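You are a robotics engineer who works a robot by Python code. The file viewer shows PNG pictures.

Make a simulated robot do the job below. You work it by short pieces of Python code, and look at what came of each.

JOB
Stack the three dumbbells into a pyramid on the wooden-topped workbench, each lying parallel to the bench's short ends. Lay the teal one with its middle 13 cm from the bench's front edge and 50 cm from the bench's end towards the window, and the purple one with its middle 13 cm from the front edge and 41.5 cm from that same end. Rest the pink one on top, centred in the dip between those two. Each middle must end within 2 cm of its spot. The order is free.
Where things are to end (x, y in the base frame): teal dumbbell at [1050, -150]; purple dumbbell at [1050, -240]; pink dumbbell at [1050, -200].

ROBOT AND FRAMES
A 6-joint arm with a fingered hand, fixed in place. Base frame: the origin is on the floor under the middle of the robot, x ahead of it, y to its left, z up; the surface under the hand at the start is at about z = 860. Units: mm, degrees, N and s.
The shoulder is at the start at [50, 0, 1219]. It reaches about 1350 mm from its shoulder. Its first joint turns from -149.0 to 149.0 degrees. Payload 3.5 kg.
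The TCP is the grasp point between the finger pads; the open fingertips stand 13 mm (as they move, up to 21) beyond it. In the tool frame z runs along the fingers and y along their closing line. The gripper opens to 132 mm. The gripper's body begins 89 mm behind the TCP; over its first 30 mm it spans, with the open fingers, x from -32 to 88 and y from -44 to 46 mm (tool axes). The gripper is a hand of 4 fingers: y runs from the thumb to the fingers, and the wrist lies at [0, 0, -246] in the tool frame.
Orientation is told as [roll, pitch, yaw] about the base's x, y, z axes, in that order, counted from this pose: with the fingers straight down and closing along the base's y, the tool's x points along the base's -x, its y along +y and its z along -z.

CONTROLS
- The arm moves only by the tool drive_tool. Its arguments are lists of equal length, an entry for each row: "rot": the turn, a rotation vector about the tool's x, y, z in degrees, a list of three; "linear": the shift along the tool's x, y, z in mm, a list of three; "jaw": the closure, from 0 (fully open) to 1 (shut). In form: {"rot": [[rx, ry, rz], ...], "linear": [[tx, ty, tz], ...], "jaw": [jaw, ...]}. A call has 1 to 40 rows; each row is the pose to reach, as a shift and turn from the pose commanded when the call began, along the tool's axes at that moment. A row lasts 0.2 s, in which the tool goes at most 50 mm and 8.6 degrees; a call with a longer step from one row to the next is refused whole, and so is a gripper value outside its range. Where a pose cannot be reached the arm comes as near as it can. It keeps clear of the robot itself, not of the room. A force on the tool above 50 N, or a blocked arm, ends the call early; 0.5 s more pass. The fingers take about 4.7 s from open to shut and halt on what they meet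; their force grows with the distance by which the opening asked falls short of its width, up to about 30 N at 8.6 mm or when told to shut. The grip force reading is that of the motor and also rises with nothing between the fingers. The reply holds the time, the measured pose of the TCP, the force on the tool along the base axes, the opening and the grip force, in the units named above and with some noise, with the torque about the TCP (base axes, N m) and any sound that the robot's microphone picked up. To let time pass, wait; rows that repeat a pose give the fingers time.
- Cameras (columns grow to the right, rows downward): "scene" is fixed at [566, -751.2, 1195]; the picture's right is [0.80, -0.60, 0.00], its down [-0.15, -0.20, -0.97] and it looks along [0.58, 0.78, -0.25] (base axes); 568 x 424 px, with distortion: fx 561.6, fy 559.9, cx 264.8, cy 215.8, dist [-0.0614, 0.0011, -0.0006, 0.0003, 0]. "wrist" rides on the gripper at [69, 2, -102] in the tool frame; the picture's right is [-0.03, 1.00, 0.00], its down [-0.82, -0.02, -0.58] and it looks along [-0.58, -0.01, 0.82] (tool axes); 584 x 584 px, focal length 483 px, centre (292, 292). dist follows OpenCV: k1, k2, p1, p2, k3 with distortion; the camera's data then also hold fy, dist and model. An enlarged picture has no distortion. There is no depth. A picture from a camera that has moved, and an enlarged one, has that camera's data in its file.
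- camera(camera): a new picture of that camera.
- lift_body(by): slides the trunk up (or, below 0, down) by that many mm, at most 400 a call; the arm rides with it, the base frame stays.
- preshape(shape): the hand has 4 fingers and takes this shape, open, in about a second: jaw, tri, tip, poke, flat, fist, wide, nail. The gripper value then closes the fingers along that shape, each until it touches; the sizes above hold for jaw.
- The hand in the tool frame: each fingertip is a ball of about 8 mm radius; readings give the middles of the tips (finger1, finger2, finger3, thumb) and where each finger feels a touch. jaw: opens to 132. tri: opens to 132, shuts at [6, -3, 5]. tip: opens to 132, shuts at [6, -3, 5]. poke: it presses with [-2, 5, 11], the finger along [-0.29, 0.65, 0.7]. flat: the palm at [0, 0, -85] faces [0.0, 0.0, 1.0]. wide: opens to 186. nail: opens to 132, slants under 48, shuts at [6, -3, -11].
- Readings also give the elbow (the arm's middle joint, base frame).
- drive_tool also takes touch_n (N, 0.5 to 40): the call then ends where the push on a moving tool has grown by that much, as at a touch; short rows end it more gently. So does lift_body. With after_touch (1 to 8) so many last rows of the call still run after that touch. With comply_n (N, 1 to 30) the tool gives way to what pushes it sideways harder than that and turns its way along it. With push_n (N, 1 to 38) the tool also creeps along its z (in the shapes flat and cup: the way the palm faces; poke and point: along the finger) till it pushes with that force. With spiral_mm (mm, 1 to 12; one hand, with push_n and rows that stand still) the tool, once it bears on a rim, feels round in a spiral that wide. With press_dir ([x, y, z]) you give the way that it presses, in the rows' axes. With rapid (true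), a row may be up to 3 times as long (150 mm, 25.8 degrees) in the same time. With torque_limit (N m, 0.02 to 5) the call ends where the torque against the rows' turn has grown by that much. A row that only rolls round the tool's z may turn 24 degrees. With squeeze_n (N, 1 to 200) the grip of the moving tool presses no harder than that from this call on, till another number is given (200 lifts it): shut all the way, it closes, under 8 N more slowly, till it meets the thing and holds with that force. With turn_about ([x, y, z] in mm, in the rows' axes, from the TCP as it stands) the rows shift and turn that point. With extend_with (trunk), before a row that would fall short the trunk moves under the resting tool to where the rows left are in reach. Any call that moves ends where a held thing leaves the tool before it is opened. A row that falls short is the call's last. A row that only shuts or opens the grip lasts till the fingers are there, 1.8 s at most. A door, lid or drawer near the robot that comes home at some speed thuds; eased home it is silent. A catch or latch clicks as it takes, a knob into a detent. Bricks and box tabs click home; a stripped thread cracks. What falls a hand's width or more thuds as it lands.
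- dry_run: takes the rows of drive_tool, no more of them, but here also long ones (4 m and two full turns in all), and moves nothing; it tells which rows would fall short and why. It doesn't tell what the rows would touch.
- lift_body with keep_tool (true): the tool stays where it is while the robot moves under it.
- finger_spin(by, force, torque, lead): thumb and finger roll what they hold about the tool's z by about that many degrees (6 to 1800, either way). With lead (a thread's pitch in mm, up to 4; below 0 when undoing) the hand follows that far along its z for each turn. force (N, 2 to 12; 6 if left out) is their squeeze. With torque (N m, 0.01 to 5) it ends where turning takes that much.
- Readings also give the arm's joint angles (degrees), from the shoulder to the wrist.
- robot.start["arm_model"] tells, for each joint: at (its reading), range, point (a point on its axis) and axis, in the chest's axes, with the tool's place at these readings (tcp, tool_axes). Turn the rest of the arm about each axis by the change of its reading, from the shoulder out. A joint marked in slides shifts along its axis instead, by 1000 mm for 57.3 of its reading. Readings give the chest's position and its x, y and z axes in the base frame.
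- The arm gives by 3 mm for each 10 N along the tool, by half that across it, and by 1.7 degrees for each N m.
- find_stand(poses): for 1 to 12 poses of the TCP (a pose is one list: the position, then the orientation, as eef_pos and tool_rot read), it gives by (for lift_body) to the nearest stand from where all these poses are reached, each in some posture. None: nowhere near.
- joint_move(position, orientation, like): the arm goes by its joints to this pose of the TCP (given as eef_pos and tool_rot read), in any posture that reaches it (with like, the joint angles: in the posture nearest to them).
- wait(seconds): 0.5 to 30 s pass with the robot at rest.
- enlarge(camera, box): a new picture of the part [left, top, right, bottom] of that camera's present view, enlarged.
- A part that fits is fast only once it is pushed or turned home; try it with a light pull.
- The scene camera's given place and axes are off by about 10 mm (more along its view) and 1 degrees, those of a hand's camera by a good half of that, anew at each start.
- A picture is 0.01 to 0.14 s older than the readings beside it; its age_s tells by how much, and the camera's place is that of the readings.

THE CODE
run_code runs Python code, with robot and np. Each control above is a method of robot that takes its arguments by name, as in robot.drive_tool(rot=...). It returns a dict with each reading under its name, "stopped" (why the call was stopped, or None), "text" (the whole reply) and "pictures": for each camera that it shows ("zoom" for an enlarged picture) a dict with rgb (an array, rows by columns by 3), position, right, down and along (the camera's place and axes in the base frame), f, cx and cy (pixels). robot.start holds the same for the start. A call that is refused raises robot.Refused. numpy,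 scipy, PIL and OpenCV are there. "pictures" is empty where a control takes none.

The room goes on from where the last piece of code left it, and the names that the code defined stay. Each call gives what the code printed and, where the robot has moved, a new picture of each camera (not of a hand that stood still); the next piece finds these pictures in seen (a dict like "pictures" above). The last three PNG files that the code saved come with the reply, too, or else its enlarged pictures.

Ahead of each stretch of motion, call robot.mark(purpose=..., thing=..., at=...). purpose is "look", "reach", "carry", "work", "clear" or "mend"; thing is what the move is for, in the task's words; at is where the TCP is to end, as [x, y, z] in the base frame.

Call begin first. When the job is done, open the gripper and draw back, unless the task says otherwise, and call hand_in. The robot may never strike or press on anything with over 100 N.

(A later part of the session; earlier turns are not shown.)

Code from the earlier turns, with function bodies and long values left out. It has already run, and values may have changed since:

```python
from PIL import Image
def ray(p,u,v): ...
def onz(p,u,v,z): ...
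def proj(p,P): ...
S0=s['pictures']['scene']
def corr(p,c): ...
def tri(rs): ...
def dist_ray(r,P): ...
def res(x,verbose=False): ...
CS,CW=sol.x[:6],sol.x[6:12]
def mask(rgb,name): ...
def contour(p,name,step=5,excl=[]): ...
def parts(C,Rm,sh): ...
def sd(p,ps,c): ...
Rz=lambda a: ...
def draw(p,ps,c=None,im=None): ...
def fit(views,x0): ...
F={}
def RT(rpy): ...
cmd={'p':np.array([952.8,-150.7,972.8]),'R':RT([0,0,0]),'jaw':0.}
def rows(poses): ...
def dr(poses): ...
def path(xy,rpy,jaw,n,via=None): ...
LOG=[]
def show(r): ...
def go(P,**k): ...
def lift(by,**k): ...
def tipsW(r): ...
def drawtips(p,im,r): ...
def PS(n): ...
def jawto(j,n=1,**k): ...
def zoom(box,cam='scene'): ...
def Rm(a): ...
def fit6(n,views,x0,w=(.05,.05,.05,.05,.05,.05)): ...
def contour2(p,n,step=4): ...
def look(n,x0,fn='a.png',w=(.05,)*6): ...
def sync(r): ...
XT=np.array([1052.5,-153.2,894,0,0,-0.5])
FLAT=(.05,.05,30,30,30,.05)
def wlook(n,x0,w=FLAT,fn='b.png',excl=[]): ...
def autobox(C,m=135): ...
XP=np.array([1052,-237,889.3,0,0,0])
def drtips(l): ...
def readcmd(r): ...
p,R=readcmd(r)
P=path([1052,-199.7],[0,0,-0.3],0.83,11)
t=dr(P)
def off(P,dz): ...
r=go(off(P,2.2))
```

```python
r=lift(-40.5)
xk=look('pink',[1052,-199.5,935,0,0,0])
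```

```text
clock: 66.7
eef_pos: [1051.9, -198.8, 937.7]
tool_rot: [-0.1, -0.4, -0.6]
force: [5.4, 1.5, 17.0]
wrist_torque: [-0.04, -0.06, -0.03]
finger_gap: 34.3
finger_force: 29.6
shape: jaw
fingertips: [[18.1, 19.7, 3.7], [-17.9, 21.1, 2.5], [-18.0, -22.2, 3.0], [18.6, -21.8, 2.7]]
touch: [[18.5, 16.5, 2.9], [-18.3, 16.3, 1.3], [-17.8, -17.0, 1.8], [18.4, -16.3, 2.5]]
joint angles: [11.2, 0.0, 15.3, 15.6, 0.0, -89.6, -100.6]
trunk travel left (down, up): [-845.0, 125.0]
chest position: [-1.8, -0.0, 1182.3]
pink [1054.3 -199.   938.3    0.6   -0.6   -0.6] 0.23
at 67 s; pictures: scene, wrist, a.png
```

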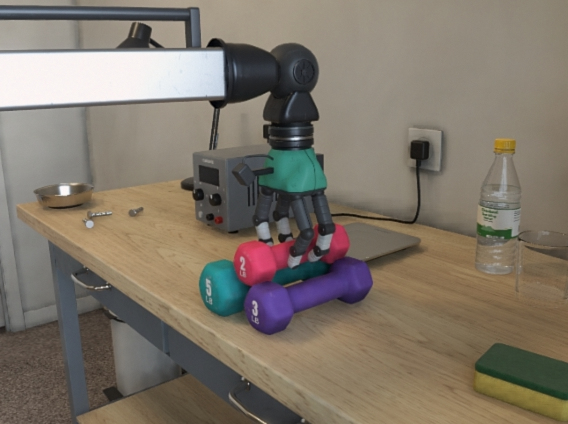

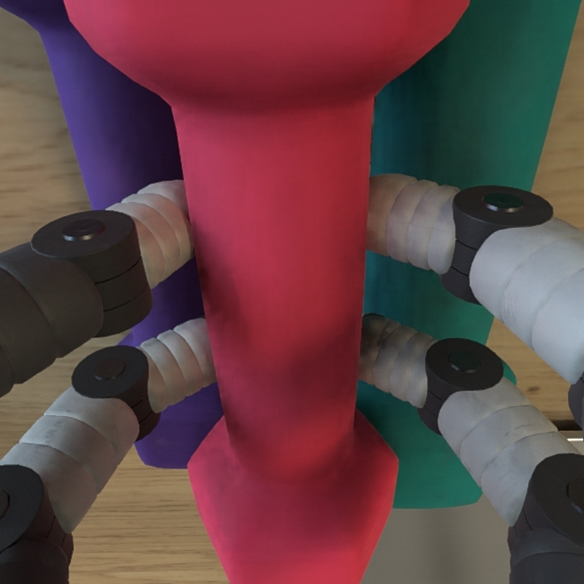

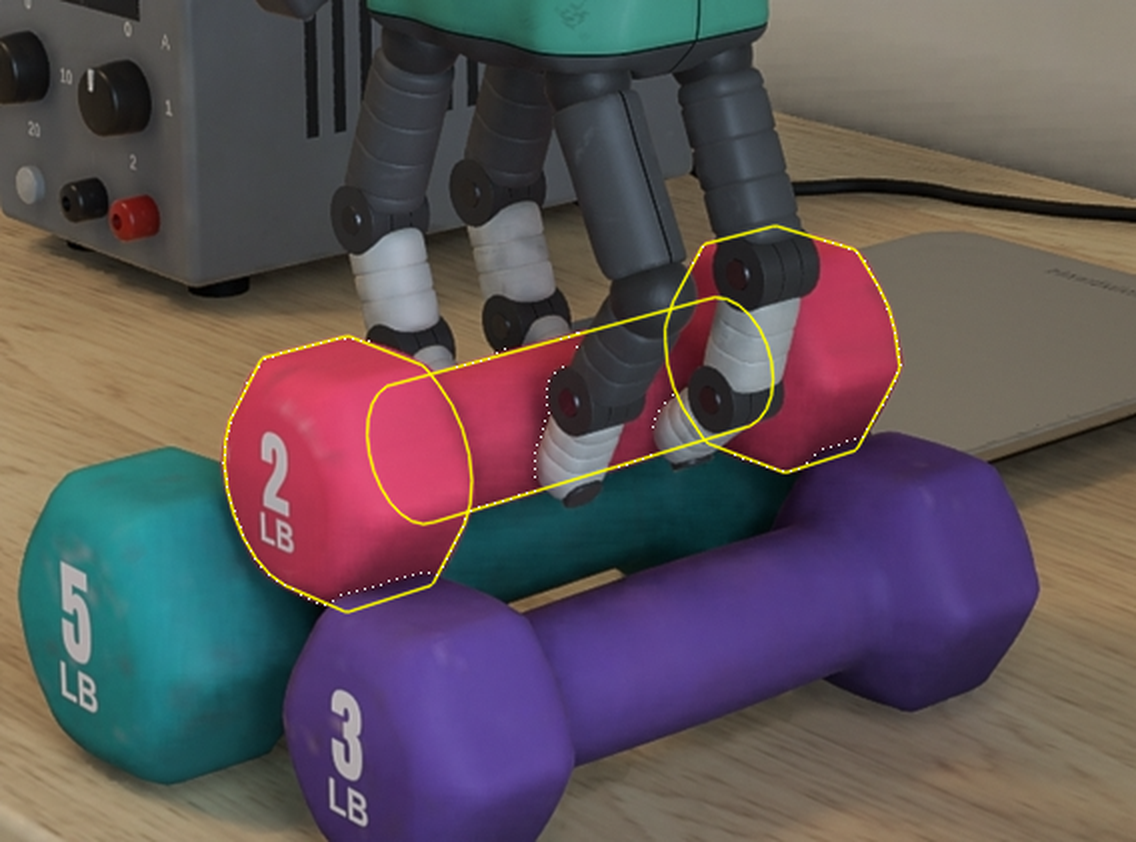

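```python
robot.mark(purpose='clear',thing='pink dumbbell',at=[1052,-199,1045])
sync(r)
r=go([(cmd['p'].copy(),cmd['R'],j) for j in [0.79,0.76,0.73,0.69,0.65,0.61,0.57]])
if r['stopped'] is None and np.linalg.norm(r['force'])<5 and r['finger_gap']>48:
    r=lift(1045-r['eef_pos'][2]);sync(r)
xk=look('pink',[1052,-199.5,936,0,0,0])
xp=look('purple',XP,fn='b.png',w=FLAT);xt=look('teal',XT,fn='b.png',w=FLAT)
p=zoom([185,200,390,350]);Image.fromarray(p['rgb']).resize((1136,842),Image.LANCZOS).save('b.png')
pw=corr(robot.camera(camera='wrist')['pictures']['wrist'],CW)
im=draw(pw,sum([parts(x[:3],Rm(x[3:]),F[n][3:]) for n,x in [('teal',xt),('purple',xp),('pink',xk)]],[]));Image.fromarray(im).save('c.png')
```

```text
clock: 70.0
eef_pos: [1051.9, -198.3, 938.8]
tool_rot: [-0.1, -0.4, -0.6]
force: [-0.1, -0.6, 0.0]
mean force: [0.16, -0.04, -1.46]
wrist_torque: [0.0, 0.0, 0.02]
finger_gap: 56.1
finger_force: 0.0
shape: jaw
fingertips: [[17.7, 36.8, 4.6], [-17.5, 36.3, 5.6], [-17.5, -34.8, 4.7], [17.7, -36.5, 4.3]]
joint angles: [11.2, 0.0, 15.3, 15.6, 0.0, -89.5, -100.6]
joints allow a turn about the tool's z of: [270.0, -70.0]
trunk travel left (down, up): [-850.0, 120.0]
chest position: [0.5, 0.2, 1184.5]
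clock: 71.5
eef_pos: [1051.5, -199.7, 1046.4]
tool_rot: [-0.1, -0.4, -0.6]
force: [0.0, 0.2, 0.2]
wrist_torque: [-0.02, -0.02, 0.02]
finger_gap: 56.1
finger_force: 0.1
shape: jaw
fingertips: [[17.7, 36.8, 4.6], [-17.5, 36.3, 5.6], [-18.2, -36.5, 5.1], [17.7, -36.5, 4.3]]
joint angles: [11.2, 0.0, 15.3, 15.6, 0.0, -89.5, -100.6]
trunk travel left (down, up): [-956.0, 14.0]
chest position: [0.4, 1.1, 1292.3]
pink [1055.1 -198.7  938.3   -0.5   -0.5   -0.5] 0.17
purple [1052.9 -236.5  889.3   -0.     0.    -0.1] 0.21
teal [1053.5 -138.7  894.    -0.    -0.     8.1] 2.45
at 72 s; pictures: scene, wrist, a.png, b.png, c.png
```

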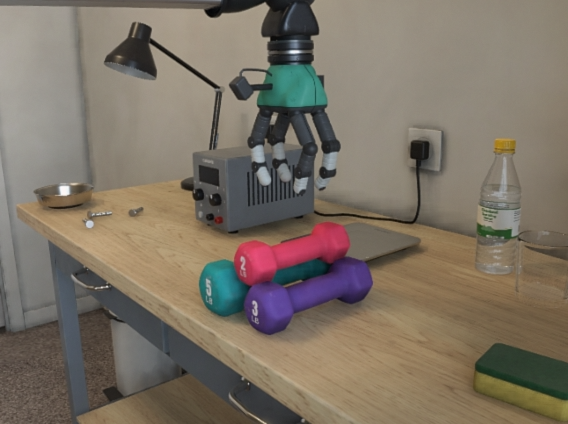

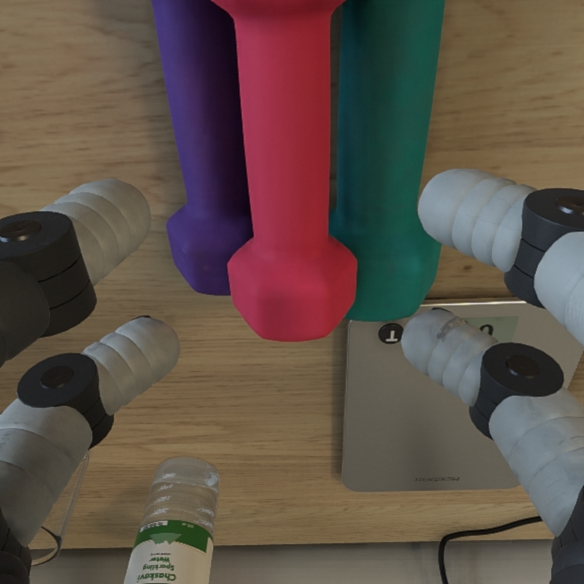

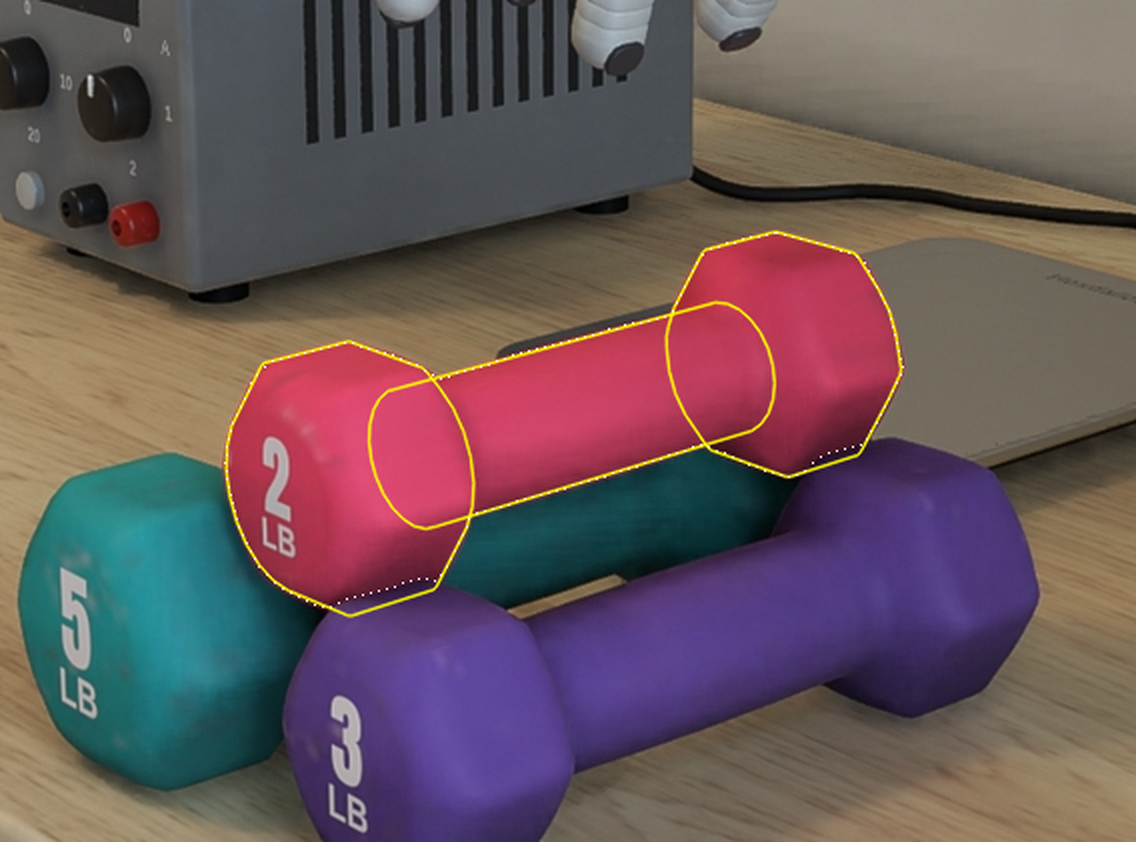

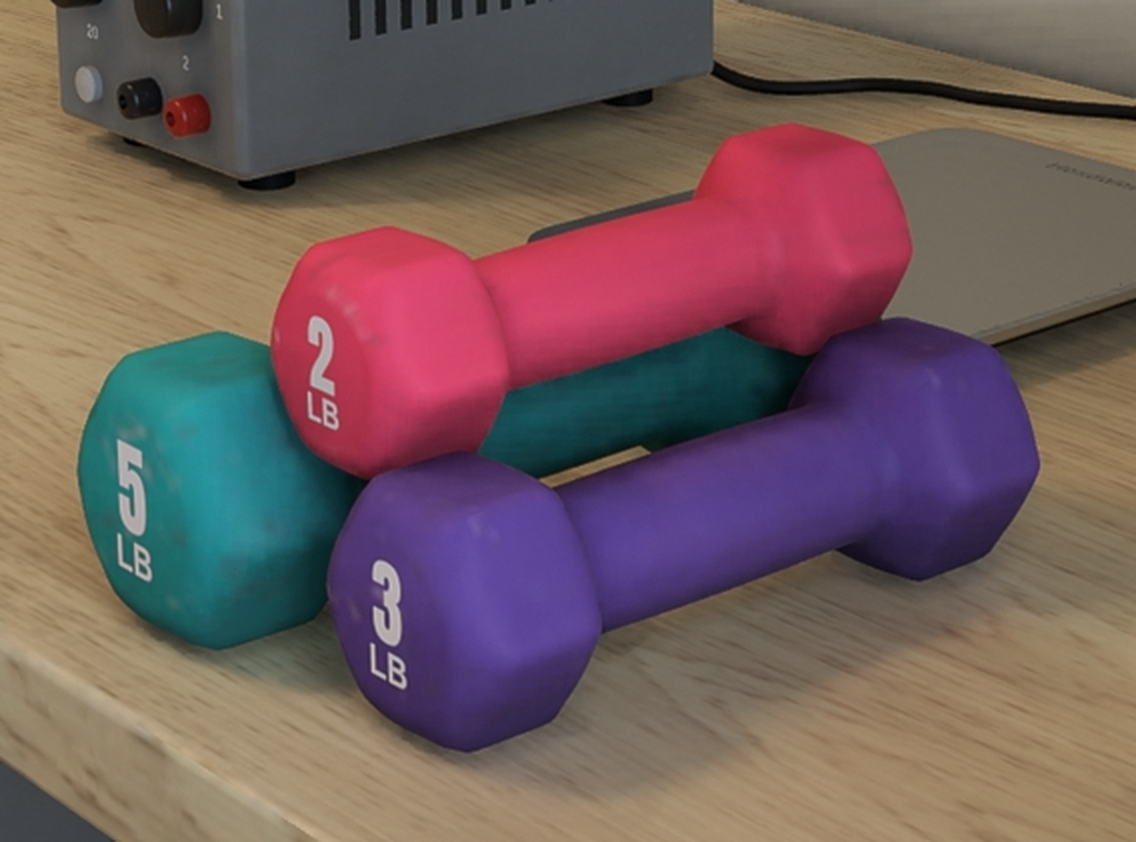

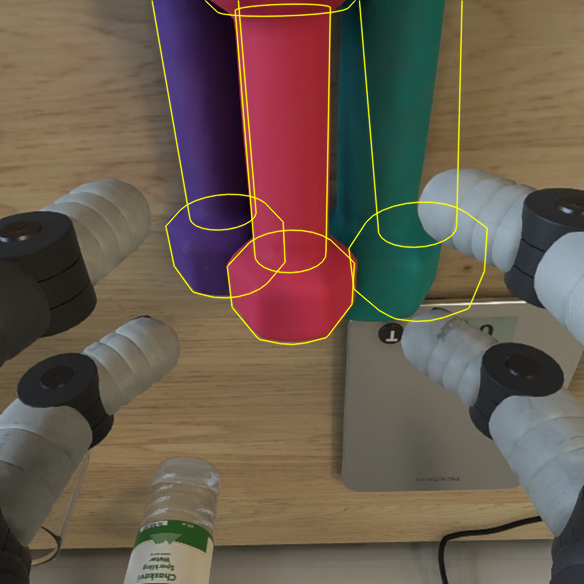

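```python
ps=parts(XT[:3],Rm(XT[3:]),F['teal'][3:])
p=zoom([185,200,390,350]);Image.fromarray(draw(p,ps)).save('a.png')
pw=corr(robot.camera(camera='wrist')['pictures']['wrist'],CW);Image.fromarray(draw(pw,ps)).save('b.png')
Image.fromarray(np.hstack([S0['rgb'],robot.camera(camera='scene')['pictures']['scene']['rgb']])).save('c.png')
print([l for r in LOG for l in r['text'].split('\n') if 'sound' in l or 'thud' in l])
```

```text
[]
at 72 s; pictures: a.png, b.png, c.png
```

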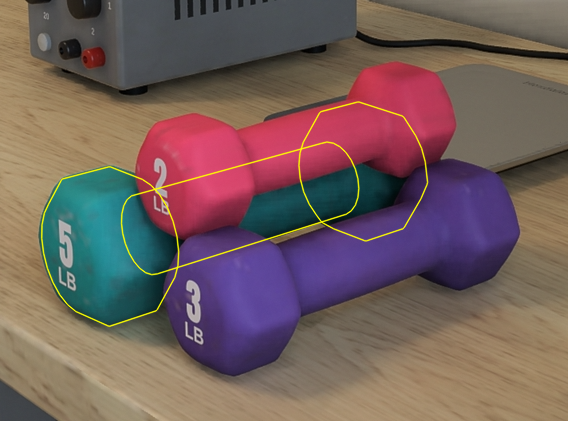

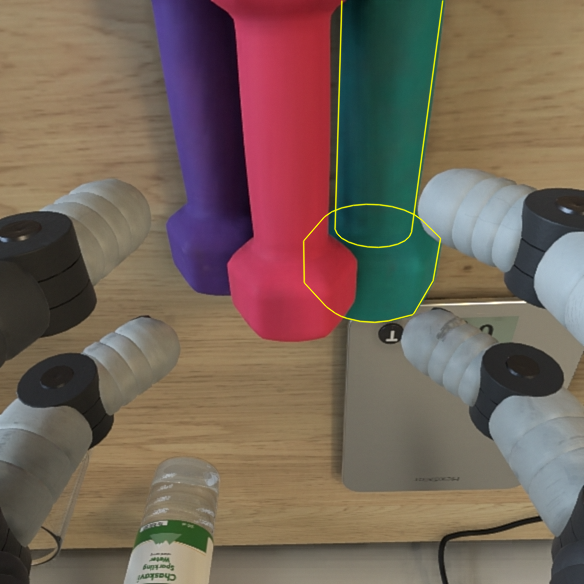

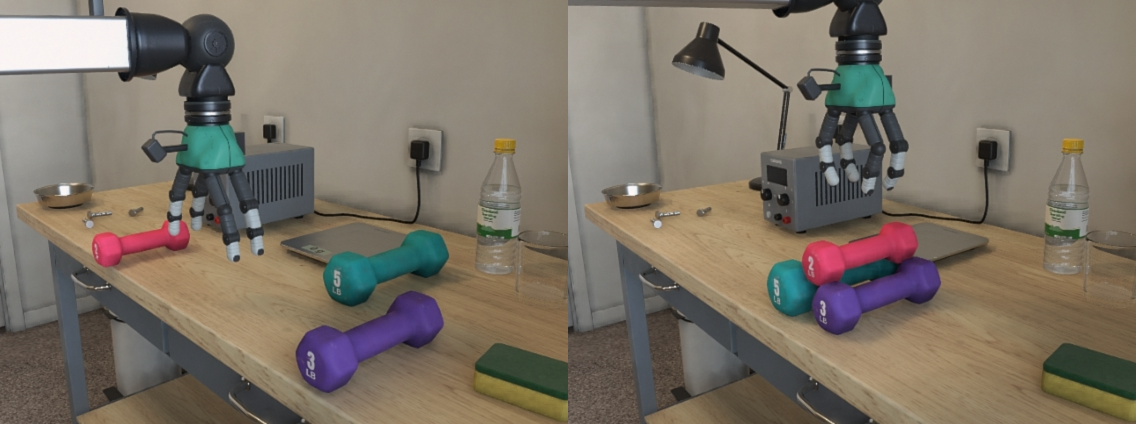

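Request:
hand_in()

```text
Handed in.
```

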